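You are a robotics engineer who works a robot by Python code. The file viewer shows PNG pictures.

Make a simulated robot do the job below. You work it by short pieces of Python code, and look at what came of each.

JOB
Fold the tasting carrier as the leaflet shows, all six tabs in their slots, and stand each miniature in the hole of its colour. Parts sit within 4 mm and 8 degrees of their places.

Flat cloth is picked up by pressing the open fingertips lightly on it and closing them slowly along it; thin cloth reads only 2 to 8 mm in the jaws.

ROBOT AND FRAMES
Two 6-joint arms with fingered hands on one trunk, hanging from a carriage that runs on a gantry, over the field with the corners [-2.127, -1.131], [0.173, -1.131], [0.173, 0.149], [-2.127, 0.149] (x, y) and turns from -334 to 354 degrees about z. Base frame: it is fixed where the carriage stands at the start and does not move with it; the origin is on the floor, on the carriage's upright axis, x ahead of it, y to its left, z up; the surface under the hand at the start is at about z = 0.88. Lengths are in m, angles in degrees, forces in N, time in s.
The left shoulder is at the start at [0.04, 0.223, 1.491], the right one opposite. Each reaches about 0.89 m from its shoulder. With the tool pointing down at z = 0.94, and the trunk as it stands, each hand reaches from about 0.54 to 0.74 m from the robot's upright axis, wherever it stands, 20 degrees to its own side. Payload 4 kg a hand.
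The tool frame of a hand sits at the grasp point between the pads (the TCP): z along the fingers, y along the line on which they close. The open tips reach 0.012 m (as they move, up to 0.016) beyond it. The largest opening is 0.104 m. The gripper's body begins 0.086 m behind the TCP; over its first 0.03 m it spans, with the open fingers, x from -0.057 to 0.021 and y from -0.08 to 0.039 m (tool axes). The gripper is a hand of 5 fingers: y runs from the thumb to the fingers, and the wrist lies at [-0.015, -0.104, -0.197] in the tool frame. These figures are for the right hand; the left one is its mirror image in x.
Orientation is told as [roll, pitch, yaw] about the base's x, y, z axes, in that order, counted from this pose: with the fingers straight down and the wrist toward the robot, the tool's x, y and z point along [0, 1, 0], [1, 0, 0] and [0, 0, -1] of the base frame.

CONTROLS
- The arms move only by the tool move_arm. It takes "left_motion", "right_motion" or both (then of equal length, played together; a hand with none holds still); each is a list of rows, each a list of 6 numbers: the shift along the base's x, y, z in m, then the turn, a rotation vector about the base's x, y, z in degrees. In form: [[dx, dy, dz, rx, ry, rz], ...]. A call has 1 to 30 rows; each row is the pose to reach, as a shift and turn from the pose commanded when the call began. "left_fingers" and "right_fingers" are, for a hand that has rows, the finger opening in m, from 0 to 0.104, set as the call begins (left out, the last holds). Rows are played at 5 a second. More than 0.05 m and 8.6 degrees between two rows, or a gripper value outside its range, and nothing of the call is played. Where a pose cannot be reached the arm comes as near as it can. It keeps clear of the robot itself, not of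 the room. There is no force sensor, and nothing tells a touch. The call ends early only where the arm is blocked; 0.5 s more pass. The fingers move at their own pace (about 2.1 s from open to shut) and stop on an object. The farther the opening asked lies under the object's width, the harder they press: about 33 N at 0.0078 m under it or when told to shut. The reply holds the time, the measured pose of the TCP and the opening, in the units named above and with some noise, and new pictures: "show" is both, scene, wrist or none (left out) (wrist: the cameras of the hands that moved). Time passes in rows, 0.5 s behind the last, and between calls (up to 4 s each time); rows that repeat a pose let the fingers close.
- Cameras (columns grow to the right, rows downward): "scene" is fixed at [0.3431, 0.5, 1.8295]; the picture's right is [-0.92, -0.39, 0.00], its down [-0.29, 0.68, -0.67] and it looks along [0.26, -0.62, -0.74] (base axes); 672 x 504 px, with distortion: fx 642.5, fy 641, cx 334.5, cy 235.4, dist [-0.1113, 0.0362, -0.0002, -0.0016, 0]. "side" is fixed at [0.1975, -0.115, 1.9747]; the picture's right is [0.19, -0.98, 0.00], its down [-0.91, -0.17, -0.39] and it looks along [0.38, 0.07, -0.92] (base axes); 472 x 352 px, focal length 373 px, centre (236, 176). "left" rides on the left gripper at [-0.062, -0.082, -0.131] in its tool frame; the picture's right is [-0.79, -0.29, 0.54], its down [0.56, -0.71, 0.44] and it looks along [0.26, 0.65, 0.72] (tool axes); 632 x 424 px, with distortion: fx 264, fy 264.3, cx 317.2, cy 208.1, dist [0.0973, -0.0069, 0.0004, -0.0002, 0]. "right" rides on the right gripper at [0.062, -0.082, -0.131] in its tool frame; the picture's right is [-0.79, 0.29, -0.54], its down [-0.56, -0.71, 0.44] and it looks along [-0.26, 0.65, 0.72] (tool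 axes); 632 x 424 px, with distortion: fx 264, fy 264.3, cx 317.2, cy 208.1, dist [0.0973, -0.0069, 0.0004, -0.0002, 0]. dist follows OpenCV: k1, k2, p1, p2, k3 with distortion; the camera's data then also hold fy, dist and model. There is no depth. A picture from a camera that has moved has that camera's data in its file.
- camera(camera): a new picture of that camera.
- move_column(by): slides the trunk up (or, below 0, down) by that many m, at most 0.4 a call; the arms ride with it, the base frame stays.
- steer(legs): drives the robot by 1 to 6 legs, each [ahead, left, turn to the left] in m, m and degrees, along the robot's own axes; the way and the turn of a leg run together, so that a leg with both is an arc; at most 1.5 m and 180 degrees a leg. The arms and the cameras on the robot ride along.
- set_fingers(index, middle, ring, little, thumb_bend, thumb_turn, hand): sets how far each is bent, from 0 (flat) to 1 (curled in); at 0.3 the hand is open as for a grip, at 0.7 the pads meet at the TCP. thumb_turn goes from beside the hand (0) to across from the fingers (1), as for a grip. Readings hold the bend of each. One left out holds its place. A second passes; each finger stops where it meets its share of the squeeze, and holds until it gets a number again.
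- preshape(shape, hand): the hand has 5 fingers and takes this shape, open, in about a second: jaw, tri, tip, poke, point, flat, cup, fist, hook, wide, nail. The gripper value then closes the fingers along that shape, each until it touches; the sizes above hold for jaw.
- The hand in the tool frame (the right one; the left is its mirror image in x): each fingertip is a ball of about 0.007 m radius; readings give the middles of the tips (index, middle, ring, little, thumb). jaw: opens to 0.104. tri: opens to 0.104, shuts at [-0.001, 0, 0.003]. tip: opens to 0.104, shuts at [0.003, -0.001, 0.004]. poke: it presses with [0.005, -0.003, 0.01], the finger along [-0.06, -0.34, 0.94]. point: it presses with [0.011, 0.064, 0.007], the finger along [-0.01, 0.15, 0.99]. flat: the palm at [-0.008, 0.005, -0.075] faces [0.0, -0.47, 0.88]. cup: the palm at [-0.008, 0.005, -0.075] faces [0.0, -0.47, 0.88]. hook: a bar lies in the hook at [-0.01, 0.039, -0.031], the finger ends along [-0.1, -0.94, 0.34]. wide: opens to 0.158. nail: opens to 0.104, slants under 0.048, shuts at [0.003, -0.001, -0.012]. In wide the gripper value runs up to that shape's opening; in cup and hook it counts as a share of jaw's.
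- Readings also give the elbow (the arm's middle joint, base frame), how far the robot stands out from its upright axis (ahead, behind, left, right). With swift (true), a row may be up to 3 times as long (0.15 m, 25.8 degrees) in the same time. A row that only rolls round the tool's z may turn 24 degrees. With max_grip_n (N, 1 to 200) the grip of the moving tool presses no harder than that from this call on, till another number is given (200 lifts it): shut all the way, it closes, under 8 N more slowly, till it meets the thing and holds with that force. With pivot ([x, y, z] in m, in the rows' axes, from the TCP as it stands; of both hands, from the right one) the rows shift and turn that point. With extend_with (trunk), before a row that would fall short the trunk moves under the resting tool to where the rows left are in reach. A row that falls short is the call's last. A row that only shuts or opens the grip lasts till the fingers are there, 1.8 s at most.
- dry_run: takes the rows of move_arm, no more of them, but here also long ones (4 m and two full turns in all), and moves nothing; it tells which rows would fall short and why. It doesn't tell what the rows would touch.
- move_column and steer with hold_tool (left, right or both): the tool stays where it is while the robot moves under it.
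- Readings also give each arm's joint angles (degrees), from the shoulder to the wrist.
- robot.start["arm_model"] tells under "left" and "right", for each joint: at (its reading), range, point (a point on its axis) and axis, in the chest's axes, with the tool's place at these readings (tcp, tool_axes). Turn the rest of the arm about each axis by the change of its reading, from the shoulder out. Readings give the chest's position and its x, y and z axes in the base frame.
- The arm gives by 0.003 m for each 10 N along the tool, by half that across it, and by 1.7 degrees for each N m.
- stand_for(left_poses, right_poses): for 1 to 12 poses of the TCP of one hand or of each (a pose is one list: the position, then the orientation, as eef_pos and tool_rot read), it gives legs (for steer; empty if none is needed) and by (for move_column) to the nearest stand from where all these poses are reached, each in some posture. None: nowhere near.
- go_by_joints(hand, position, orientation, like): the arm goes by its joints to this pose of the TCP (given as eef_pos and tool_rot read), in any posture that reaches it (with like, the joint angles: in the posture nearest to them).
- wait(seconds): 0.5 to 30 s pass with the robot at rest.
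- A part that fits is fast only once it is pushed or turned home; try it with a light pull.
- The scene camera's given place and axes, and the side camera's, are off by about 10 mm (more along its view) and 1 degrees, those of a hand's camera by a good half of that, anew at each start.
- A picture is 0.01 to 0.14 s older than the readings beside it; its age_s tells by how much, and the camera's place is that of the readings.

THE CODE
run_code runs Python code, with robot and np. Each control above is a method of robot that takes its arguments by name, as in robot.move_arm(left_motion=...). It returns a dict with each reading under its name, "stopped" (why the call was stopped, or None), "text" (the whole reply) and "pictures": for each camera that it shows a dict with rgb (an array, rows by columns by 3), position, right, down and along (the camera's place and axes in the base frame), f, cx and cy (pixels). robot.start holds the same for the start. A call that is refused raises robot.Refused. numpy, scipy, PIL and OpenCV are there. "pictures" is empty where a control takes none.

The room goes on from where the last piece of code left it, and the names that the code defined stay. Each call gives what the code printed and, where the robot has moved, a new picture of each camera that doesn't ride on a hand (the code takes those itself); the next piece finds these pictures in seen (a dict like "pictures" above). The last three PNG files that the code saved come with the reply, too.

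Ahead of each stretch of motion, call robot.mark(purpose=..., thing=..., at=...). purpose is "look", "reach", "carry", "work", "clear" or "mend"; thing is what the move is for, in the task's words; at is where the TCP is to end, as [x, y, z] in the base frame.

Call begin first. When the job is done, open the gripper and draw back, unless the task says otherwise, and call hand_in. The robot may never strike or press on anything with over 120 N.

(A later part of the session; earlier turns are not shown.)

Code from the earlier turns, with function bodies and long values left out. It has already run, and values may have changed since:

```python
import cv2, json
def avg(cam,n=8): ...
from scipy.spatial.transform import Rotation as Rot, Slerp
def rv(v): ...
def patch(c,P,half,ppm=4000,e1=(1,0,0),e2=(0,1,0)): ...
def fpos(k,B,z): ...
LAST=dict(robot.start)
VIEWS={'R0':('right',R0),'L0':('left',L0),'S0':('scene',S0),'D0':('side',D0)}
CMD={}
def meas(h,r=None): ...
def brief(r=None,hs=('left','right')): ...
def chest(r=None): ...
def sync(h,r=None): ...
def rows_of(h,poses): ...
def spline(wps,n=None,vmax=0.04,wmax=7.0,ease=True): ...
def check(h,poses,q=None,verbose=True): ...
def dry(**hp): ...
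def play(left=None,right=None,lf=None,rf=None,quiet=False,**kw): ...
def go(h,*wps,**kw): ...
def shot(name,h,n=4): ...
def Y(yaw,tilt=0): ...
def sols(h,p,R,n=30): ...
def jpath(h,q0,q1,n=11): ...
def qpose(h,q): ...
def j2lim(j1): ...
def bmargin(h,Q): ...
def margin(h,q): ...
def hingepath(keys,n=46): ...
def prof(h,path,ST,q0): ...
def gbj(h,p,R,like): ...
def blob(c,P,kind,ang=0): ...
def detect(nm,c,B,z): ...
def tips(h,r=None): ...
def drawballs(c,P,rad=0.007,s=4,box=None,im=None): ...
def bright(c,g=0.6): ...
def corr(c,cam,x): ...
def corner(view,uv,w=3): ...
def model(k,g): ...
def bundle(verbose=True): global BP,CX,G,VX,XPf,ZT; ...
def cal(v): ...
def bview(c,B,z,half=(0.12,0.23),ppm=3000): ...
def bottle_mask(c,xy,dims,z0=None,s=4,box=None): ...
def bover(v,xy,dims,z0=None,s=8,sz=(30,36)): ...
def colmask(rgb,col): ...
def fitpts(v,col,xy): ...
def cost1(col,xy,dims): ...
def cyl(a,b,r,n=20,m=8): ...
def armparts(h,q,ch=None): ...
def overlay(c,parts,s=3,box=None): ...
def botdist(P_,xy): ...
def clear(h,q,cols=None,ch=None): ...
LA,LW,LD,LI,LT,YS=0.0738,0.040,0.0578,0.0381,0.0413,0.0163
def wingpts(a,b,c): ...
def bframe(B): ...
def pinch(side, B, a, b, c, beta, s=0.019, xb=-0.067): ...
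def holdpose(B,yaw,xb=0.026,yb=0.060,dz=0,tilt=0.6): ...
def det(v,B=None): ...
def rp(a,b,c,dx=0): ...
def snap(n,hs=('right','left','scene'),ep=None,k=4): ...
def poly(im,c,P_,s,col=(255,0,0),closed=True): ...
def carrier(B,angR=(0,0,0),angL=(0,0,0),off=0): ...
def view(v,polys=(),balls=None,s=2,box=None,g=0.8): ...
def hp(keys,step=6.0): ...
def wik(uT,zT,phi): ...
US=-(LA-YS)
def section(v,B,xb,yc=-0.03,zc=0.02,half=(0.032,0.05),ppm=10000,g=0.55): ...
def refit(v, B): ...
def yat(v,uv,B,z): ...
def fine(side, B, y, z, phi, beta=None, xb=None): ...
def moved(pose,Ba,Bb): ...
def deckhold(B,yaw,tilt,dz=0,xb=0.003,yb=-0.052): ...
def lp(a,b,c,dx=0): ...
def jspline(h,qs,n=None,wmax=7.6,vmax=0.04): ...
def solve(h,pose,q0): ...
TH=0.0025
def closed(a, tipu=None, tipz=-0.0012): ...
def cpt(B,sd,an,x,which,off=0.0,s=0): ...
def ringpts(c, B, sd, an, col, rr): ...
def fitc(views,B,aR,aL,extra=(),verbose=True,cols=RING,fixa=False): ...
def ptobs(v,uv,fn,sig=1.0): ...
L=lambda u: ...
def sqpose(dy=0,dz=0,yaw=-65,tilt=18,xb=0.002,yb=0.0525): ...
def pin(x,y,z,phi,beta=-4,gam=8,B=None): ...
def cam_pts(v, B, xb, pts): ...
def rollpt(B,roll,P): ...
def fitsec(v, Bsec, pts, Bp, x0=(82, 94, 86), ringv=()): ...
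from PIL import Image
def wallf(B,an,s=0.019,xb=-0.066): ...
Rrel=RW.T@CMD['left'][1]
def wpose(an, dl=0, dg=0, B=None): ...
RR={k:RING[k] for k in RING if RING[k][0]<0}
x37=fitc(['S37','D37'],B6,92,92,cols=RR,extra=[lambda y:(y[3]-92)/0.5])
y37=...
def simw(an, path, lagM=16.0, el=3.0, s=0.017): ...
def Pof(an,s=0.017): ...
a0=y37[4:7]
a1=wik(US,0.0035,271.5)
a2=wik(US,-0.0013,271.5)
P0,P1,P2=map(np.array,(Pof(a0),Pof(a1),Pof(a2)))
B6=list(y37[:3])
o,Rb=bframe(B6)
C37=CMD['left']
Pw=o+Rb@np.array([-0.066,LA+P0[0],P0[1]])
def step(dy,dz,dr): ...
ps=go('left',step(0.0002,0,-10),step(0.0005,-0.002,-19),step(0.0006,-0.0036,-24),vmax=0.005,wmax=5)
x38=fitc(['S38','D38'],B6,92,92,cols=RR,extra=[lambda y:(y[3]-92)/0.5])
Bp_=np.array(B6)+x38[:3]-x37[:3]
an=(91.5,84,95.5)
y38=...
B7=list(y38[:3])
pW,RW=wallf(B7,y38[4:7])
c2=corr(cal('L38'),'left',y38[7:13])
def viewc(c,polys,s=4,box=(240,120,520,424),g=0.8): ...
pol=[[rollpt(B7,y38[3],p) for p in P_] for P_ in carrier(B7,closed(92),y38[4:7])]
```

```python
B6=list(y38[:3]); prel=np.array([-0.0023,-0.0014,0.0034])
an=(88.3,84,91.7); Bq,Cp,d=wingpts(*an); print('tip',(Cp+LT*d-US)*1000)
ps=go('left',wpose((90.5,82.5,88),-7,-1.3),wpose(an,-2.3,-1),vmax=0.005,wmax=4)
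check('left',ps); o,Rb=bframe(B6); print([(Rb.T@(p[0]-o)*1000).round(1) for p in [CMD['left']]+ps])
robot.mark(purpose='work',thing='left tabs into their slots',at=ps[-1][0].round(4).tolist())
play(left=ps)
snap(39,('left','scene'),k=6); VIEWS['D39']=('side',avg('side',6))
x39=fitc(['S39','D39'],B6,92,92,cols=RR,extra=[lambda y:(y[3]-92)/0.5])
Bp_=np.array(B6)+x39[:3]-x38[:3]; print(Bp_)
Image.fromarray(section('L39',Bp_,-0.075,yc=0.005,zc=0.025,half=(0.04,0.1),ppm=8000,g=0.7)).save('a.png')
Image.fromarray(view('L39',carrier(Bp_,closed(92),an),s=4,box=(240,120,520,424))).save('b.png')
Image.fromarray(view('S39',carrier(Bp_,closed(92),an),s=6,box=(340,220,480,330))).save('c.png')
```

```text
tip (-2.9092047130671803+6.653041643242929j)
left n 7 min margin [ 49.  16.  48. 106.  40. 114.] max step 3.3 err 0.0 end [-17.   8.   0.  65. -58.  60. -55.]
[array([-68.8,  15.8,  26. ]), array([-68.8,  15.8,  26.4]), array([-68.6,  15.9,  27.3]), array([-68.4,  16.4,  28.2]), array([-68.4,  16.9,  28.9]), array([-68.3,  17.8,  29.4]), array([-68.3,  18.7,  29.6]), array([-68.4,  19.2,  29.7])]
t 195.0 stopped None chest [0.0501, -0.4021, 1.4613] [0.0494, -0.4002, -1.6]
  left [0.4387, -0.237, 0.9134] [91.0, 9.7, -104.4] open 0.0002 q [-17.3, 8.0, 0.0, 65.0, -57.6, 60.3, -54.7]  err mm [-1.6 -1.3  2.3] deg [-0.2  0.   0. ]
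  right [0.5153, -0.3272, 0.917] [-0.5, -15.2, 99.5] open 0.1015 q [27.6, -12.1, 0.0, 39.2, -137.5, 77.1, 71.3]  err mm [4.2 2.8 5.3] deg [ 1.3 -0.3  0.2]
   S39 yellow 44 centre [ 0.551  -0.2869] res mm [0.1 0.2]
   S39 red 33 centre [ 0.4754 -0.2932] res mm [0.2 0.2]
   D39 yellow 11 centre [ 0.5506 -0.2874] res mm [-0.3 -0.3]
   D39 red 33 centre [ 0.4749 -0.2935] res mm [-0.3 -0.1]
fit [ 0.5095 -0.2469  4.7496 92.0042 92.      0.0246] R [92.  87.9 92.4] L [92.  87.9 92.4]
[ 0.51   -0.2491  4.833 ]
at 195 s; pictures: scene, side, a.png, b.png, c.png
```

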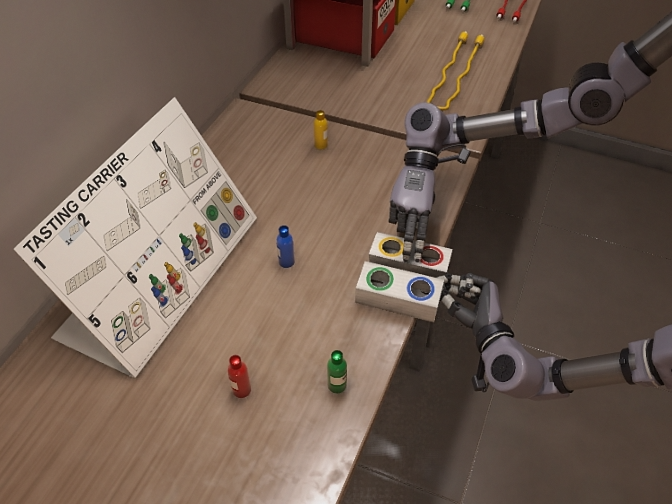

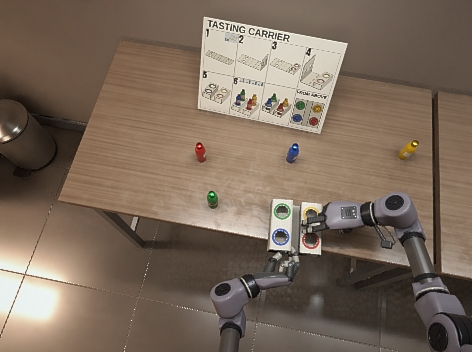

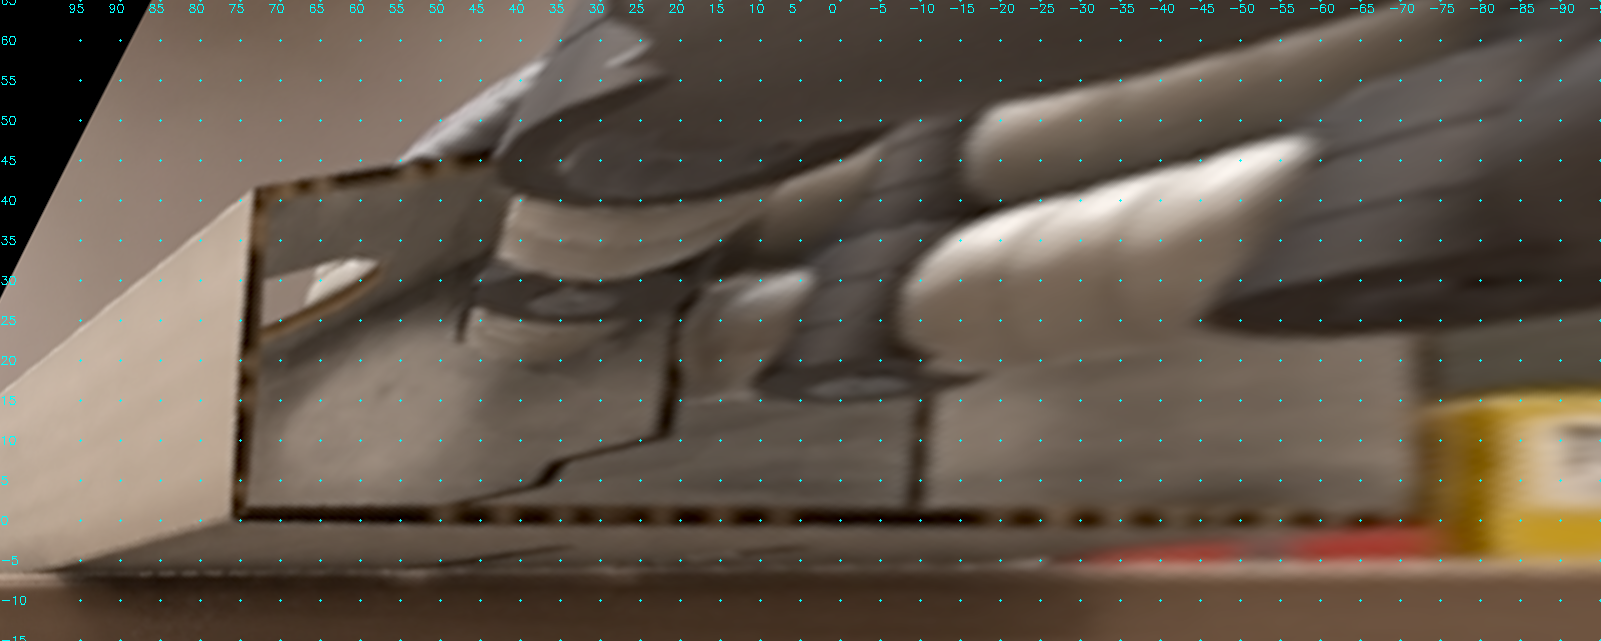

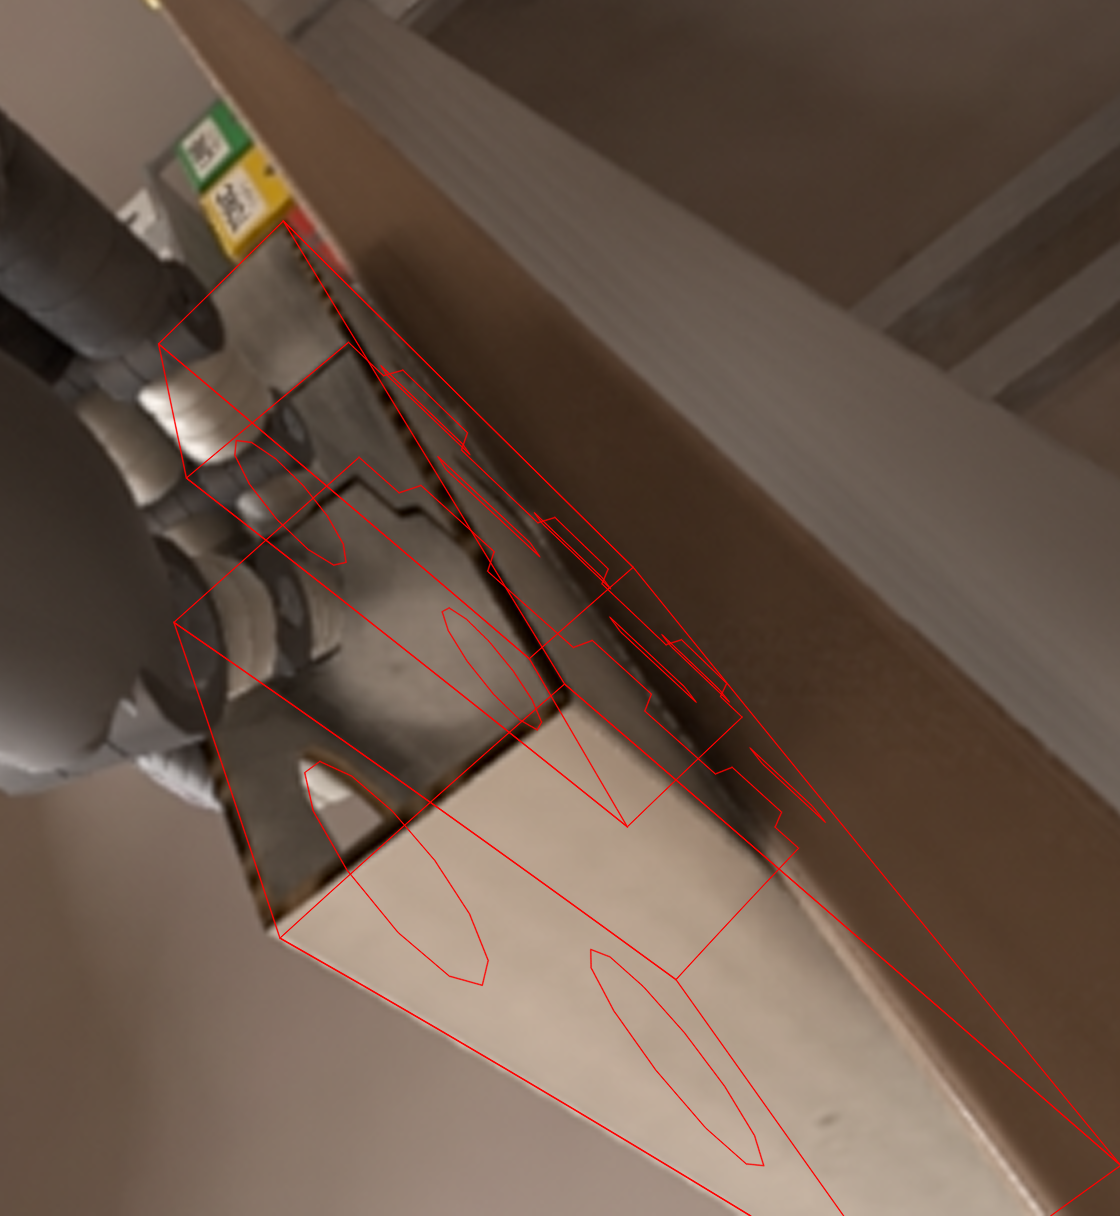

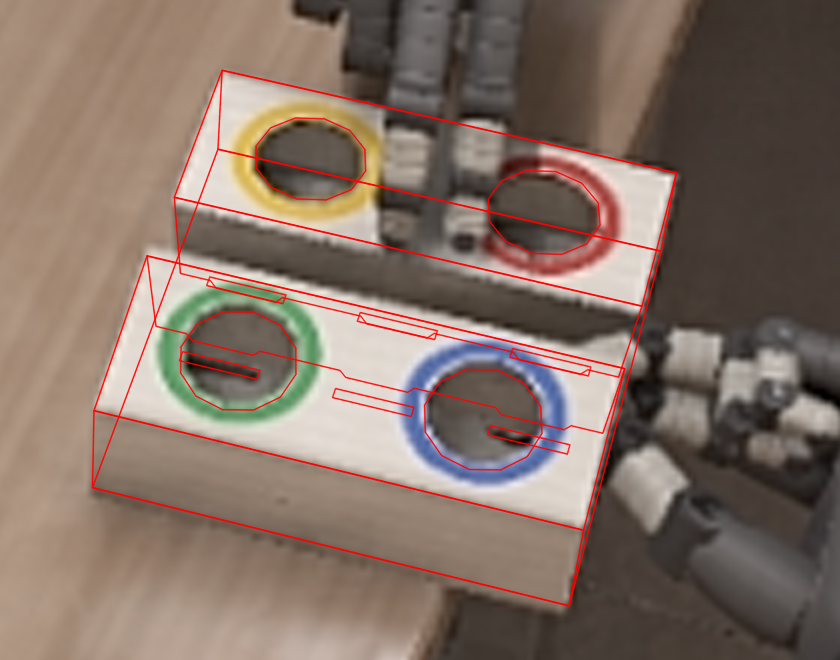

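```python
y39=fitsec('L39',Bp_,{'AL':(75.1,0.8),'BL':(72.7,41.0),'AR':(-72.3,0),'IR':(-9.5,1.5),'IL':(22.0,10.5)},Bp_,x0=(92,80,98))
B7=list(y39[:3]); pW,RW=wallf(B7,y39[4:7]); print('tips rel',[(RW.T@(t-pW)*1000).round(1) for t in tips('left')])
print('TCP rel',RW.T@(meas('left')[0]-pW)*1000, RW.T@(CMD['left'][0]-pW)*1000,Rot.from_matrix(RW.T@CMD['left'][1]@Rrel.T).as_rotvec(degrees=True))
c2=corr(cal('L39'),'left',y39[7:13])
pol=[[rollpt(B7,y39[3],p) for p in P_] for P_ in carrier(B7,closed(92),y39[4:7])]
Image.fromarray(viewc(c2,pol,6,(270,150,420,400))).save('b.png')
Image.fromarray(view('S39',carrier(B7,closed(92),y39[4:7]),s=6,box=(340,220,480,330))).save('c.png')
Image.fromarray(view('S39',(),s=12,box=(360,260,440,305),g=0.5)).save('a.png')
print({k:v for k,v in LAST.items() if 'left' in k and k!='pictures'})
```

```text
{'AL': [-0.4, 0.0], 'BL': [0.5, -0.1], 'AR': [-0.1, -0.2], 'IR': [-0.1, 0.2], 'IL': [0.0, -0.0]}
B [ 0.5099 -0.2488  4.7965] roll 0.3 abc [ 92.8  78.  101.6] phi 272.5 tip-slot mm 0.2 tip z 7.8 cam [-0.0002 -0.0003  0.0008]
tips rel [array([-2.9,  4.6, -4.2]), array([ -2.5, -11.3,  -4.4]), array([-65.2, -27.2,  24.4]), array([-71.6, -42.6,  27.1]), array([ 0.1, -4. ,  7. ])]
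TCP rel [-4.0069 -1.8524  2.2498] [-2.2985  0.5276  3.2907] [-10.8085  -1.0425   0.092 ]
{'left_eef_pos': [0.4387, -0.237, 0.9134], 'left_tool_rot': [91.0, 9.7, -104.4], 'left_opening': 0.0002, 'left_shape': 'tri', 'left_bend': [0.71, 0.7, 1.0, 1.0, 0.7, 1.0], 'left_fingertips': [[-0.0058, 0.0065, 0.003], [0.01, 0.0045, 0.0039], [0.0271, -0.0042, -0.0642], [0.0425, -0.0066, -0.0707], [0.0013, -0.0061, 0.0024]], 'left_joint angles': [-17.3, 8.0, 0.0, 65.0, -57.6, 60.3, -54.7], 'left_elbow': [0.0267, -0.1306, 1.1267], "left joints allow a turn about the tool's z of": [80.0, -60.0], 'trunk travel left (down, up)': [-0.634, 0.166]}
at 195 s; pictures: b.png, c.png, a.png
```

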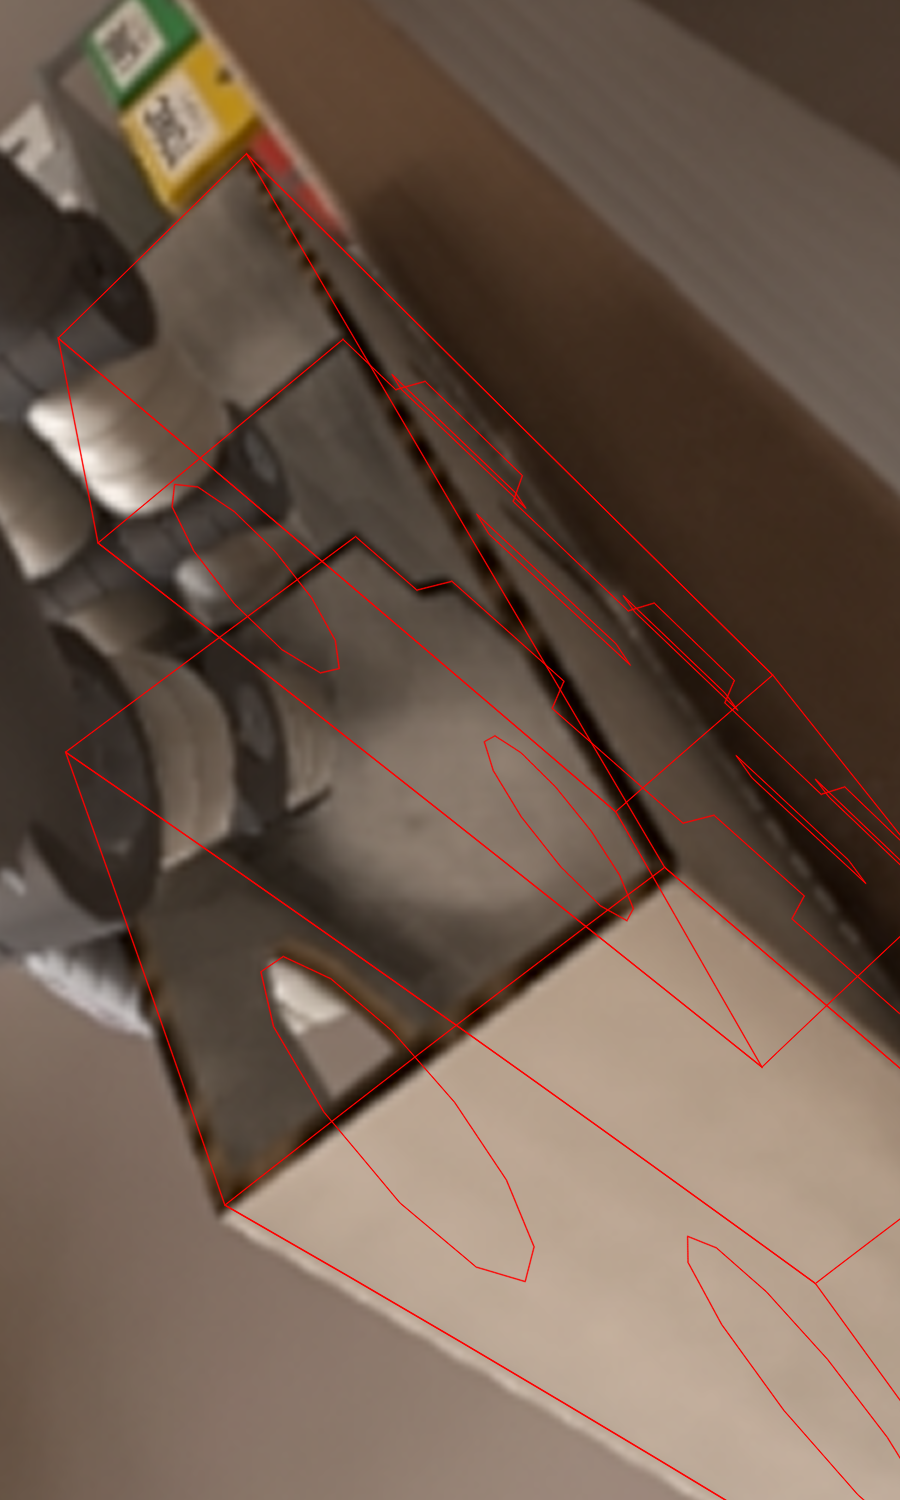

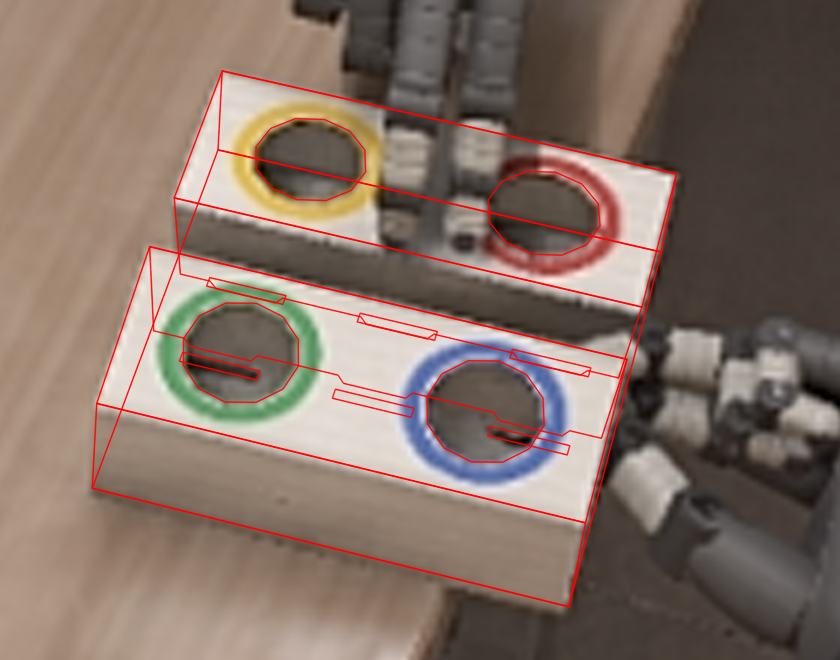

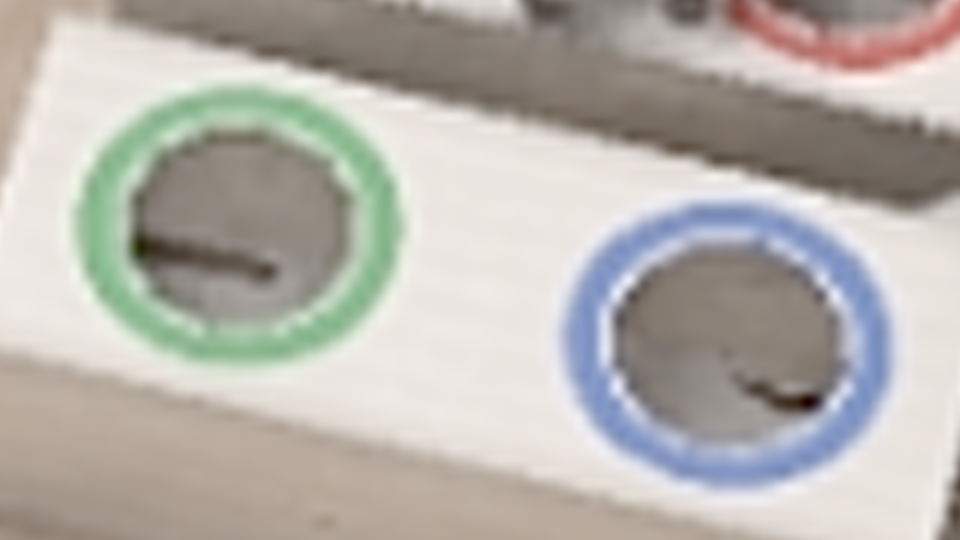

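```python
B6=list(y39[:3]); o,Rb=bframe(B6); P0=np.array(Pof(y39[4:7]))
C37=CMD['left']; Pw=o+Rb@np.array([-0.066,LA+P0[0],P0[1]])
print((np.array(Pof(wik(US,0.002,272.5)))-P0)*1000, np.round(wik(US,0.002,272.5),1))
ps=go('left',step(-0.0001,-0.002,-2.5),step(-0.0002,-0.0058,-4),vmax=0.002,wmax=2,ease=False)
check('left',ps)
robot.mark(purpose='work',thing='left tabs into their slots',at=ps[-1][0].round(4).tolist())
play(left=ps)
snap(40,('left','scene'),k=6); VIEWS['D40']=('side',avg('side',6))
x40=fitc(['S40','D40'],B6,92,92,cols=RR,extra=[lambda y:(y[3]-92)/0.5])
Bp_=np.array(B6)+x40[:3]-x39[:3]; print(Bp_); an=wik(US,0.002,272.5)
Image.fromarray(section('L40',Bp_,-0.075,yc=0.005,zc=0.025,half=(0.04,0.1),ppm=8000,g=0.7)).save('a.png')
Image.fromarray(view('L40',carrier(Bp_,closed(92),an),s=6,box=(270,150,420,400))).save('b.png')
Image.fromarray(view('S40',carrier(Bp_,closed(92),an),s=6,box=(340,220,480,330))).save('c.png')
```

```text
[-0.2449 -5.8356] [92.3 84.4 95.8]
left n 4 min margin [ 50.  18.  57. 108.  50. 115.] max step 1.5 err 0.0 end [-15.   7.   0.  59. -55.  65. -57.]
t 196.3 stopped None chest [0.05, -0.4023, 1.4613] [0.0494, -0.4002, -1.6]
  left [0.4416, -0.2373, 0.9064] [92.5, 6.1, -104.0] open 0.0002 q [-14.9, 7.3, 0.0, 59.2, -54.2, 64.8, -57.1]  err mm [ 1.3 -1.2  1.4] deg [-0.1 -0.2  0.2]
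  right [0.5153, -0.3271, 0.9166] [-0.4, -15.1, 99.3] open 0.1012 q [27.6, -12.1, 0.0, 39.2, -137.6, 77.0, 71.4]  err mm [4.2 2.9 4.9] deg [ 1.1 -0.2  0. ]
   S40 yellow 42 centre [ 0.5508 -0.2871] res mm [0.1 0.2]
   S40 red 33 centre [ 0.4752 -0.2926] res mm [0.2 0.2]
   D40 yellow 9 centre [ 0.5502 -0.2879] res mm [-0.5 -0.6]
   D40 red 33 centre [ 0.4748 -0.2931] res mm [-0.2 -0.2]
fit [ 0.5097 -0.2467  4.1914 92.005  92.      0.0246] R [92.  87.9 92.4] L [92.  87.9 92.4]
[ 0.5101 -0.2486  4.2383]
at 196 s; pictures: scene, side, a.png, b.png, c.png
```

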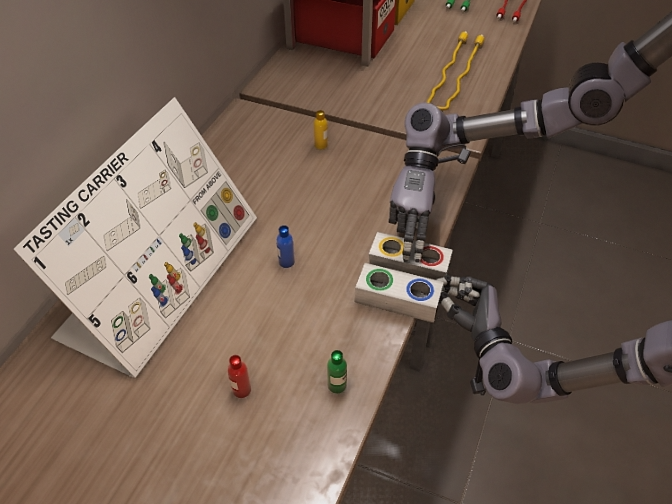

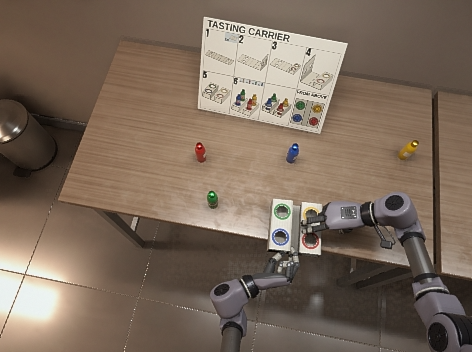

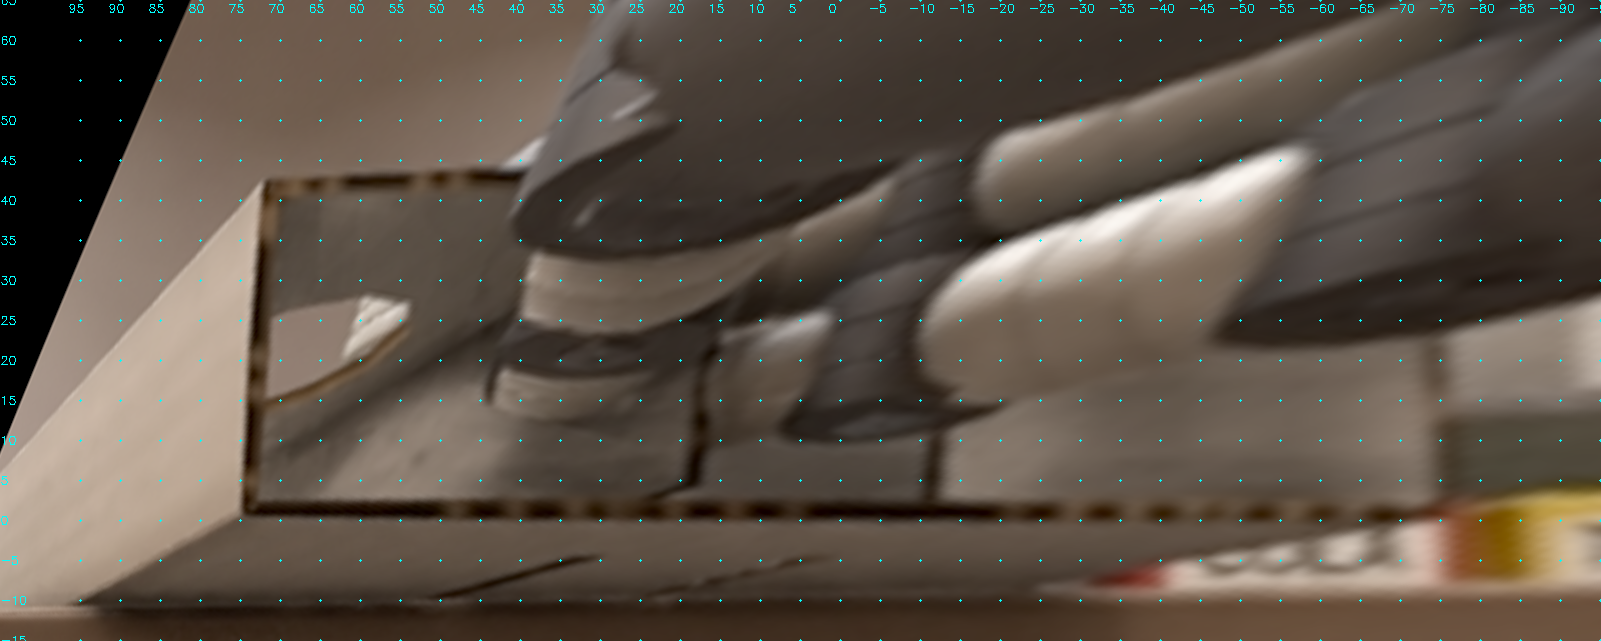

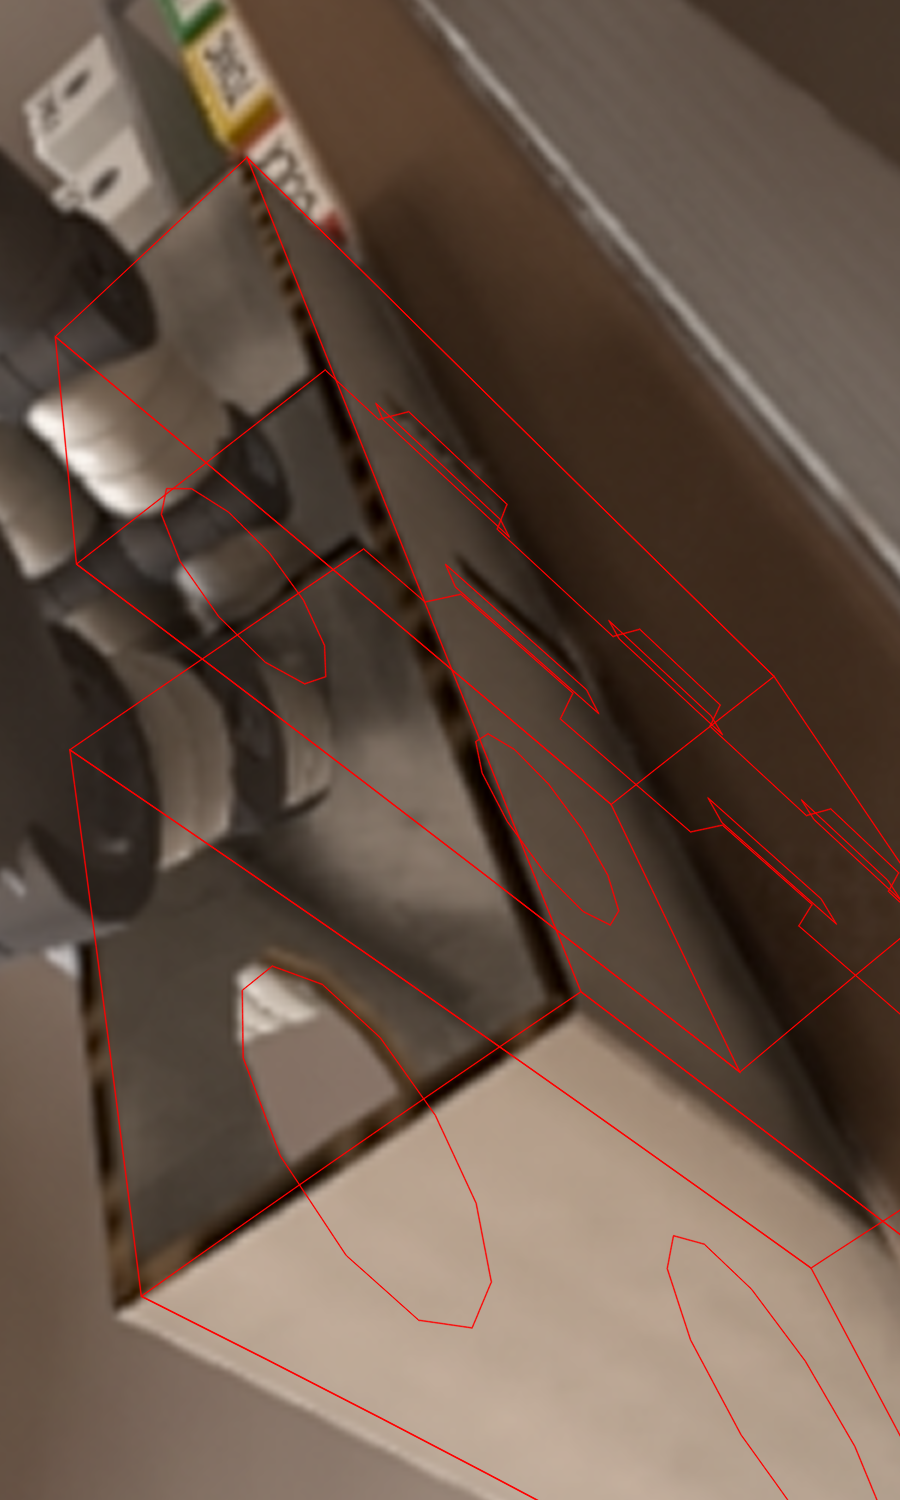

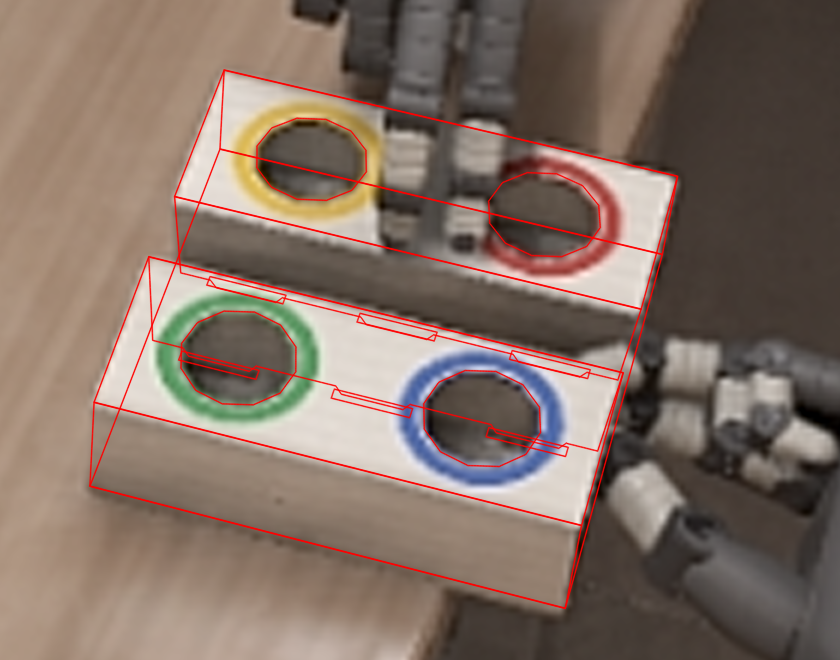

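```python
y40=fitsec('L40',Bp_,{'AL':(73.8,1.6),'BL':(71.4,41.9),'AR':(-75.2,0.4),'IR':(-11.7,2.5),'IL':(18.2,4.1)},Bp_,x0=(92,84,96))
B7=list(y40[:3]); pW,RW=wallf(B7,y40[4:7]); print('tips rel',[(RW.T@(t-pW)*1000).round(1) for t in tips('left')])
print('TCP rel',RW.T@(meas('left')[0]-pW)*1000, RW.T@(CMD['left'][0]-pW)*1000,Rot.from_matrix(RW.T@CMD['left'][1]@Rrel.T).as_rotvec(degrees=True))
c2=corr(cal('L40'),'left',y40[7:13])
# underside of the base, rectified, and the plane of the inner wall
o,Rb=bframe(B7)
im,X,ins=patch(c2,o+Rb@np.array([-0.055,0.0,-TH/2]),(0.025,0.04),12000,e1=Rb[:,0],e2=-Rb[:,1]); im=(255*(np.clip(im,0,255)/255)**0.5).astype(np.uint8).copy()
for yy in (YS,-YS): cv2.line(im,(int((0.04-yy)*12000),0),(int((0.04-yy)*12000),60),(0,255,255),1)
Image.fromarray(im).save('a.png')
Image.fromarray(viewc(c2,[],10,(300,190,390,290),g=0.5)).save('b.png')
Image.fromarray(view('S40',(),s=12,box=(360,260,440,305),g=0.5)).save('c.png')
```

```text
{'AL': [-0.4, 0.2], 'BL': [0.1, -0.0], 'AR': [-0.6, 0.6], 'IR': [1.1, -0.8], 'IL': [0.0, 0.0]}
B [ 0.51   -0.2486  4.1612] roll 0.4 abc [93.  84.9 92.8] phi 270.7 tip-slot mm -1.8 tip z 0.9 cam [ 0.0005 -0.0001  0.0002]
tips rel [array([-0.1,  4.4, -4.6]), array([  0.2, -11.6,  -4.2]), array([-63. , -26.2,  24.2]), array([-69.5, -41.4,  27.4]), array([ 2.7, -3.9,  7. ])]
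TCP rel [-1.4052 -1.8832  2.0397] [-2.576  -0.5049  3.3222] [-12.96    -1.6746   0.0471]
at 196 s; pictures: a.png, b.png, c.png
```

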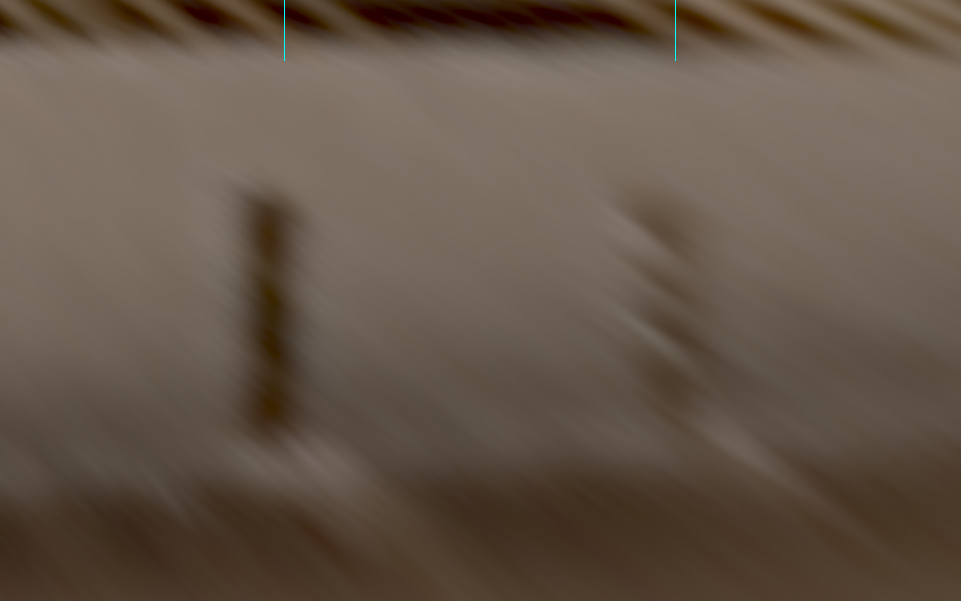

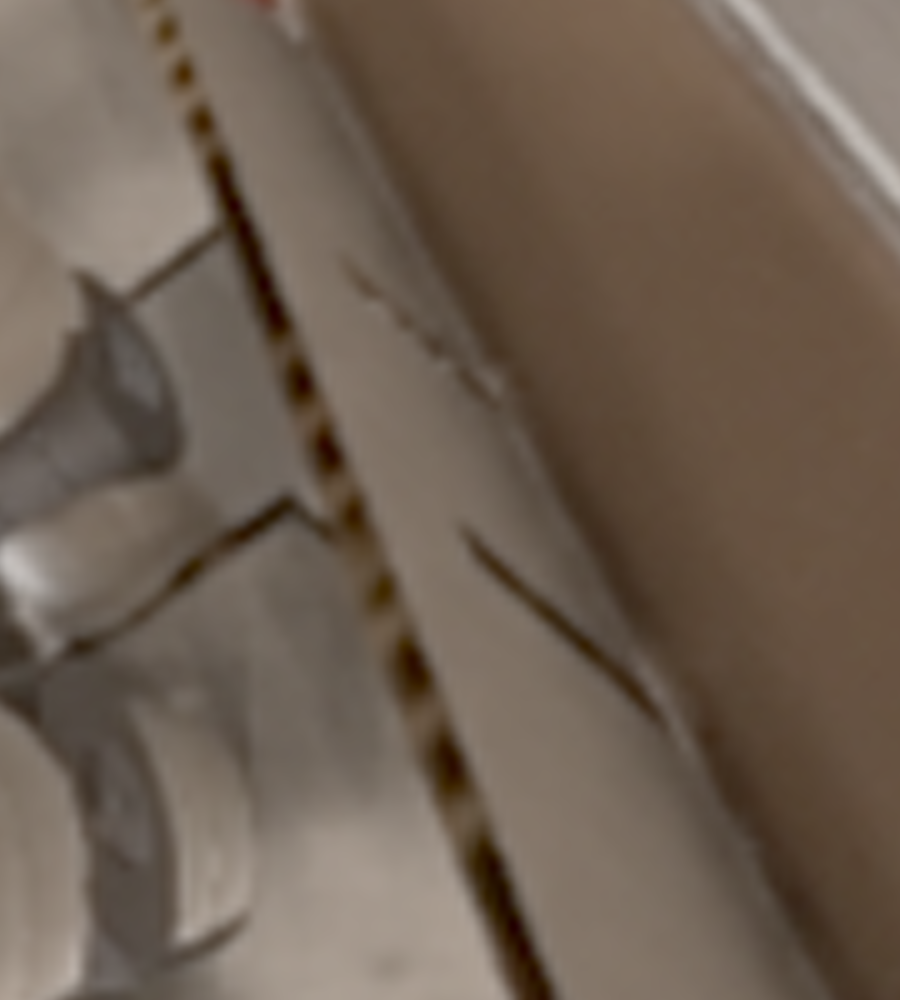

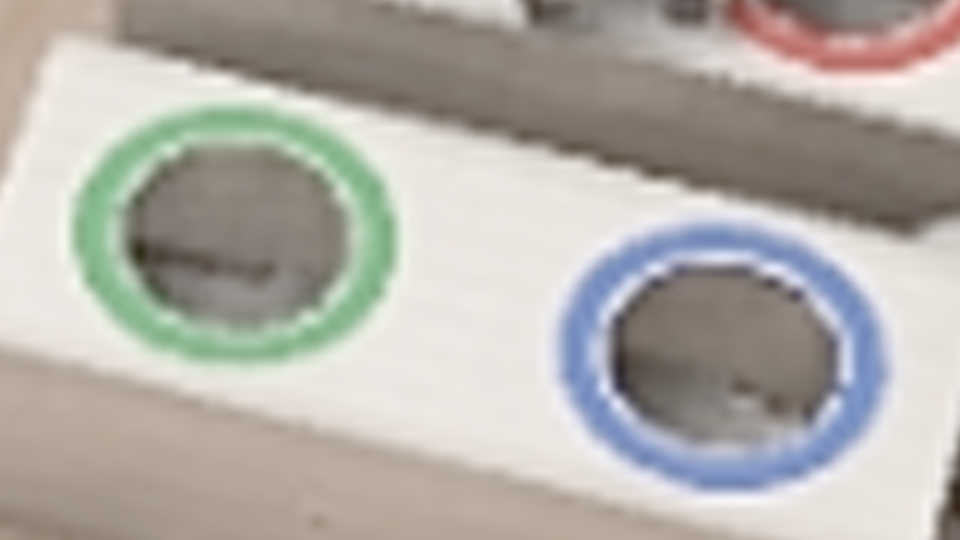

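```python
B6=list(y40[:3]); o,Rb=bframe(B6); P0=np.array(Pof(y40[4:7]))
C37=CMD['left']; Pw=o+Rb@np.array([-0.066,LA+P0[0],P0[1]])
ps=[step(0.0004,-0.0003,1.5),step(0.0008,-0.0007,2.8),step(0.0011,-0.0013,3.5),step(0.0013,-0.0022,3.5),step(0.0013,-0.0033,3.2)]
robot.mark(purpose='work',thing='left tabs into their slots',at=ps[-1][0].round(4).tolist())
play(left=ps)
snap(41,('left','scene'),k=6); VIEWS['D41']=('side',avg('side',6))
x41=fitc(['S41','D41'],B6,92,92,cols=RR,extra=[lambda y:(y[3]-92)/0.5])
Bp_=np.array(B6)+x41[:3]-x40[:3]; print(Bp_); an=closed(92.5)
Image.fromarray(section('L41',Bp_,-0.075,yc=0.005,zc=0.025,half=(0.04,0.1),ppm=8000,g=0.7)).save('a.png')
Image.fromarray(view('L41',(),s=10,box=(300,190,390,290),g=0.5)).save('b.png')
Image.fromarray(view('S41',(),s=12,box=(360,260,440,305),g=0.5)).save('c.png')
```

```text
t 197.7 stopped None chest [0.0501, -0.4021, 1.4614] [0.0494, -0.4002, -1.6]
  left [0.4404, -0.2365, 0.9044] [91.7, 9.1, -104.4] open 0.0002 q [-15.7, 7.6, 0.0, 61.2, -56.4, 62.3, -56.8]  err mm [ 0.2 -1.8  2.5] deg [-0.1 -0.4 -0.1]
  right [0.5153, -0.3269, 0.917] [-0.3, -15.2, 99.4] open 0.1012 q [27.6, -12.1, 0.0, 39.2, -137.5, 77.0, 71.3]  err mm [4.2 3.1 5.3] deg [ 1.2 -0.1  0.1]
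   S41 yellow 42 centre [ 0.5508 -0.2871] res mm [0.1 0.2]
   S41 red 33 centre [ 0.4753 -0.2926] res mm [0.3 0.3]
   D41 yellow 9 centre [ 0.5502 -0.288 ] res mm [-0.5 -0.7]
   D41 red 33 centre [ 0.4747 -0.2931] res mm [-0.3 -0.2]
fit [ 0.5097 -0.2467  4.2097 92.0052 92.      0.0246] R [92.  87.9 92.4] L [92.  87.9 92.4]
[ 0.51   -0.2486  4.1795]
at 198 s; pictures: scene, side, a.png, b.png, c.png
```

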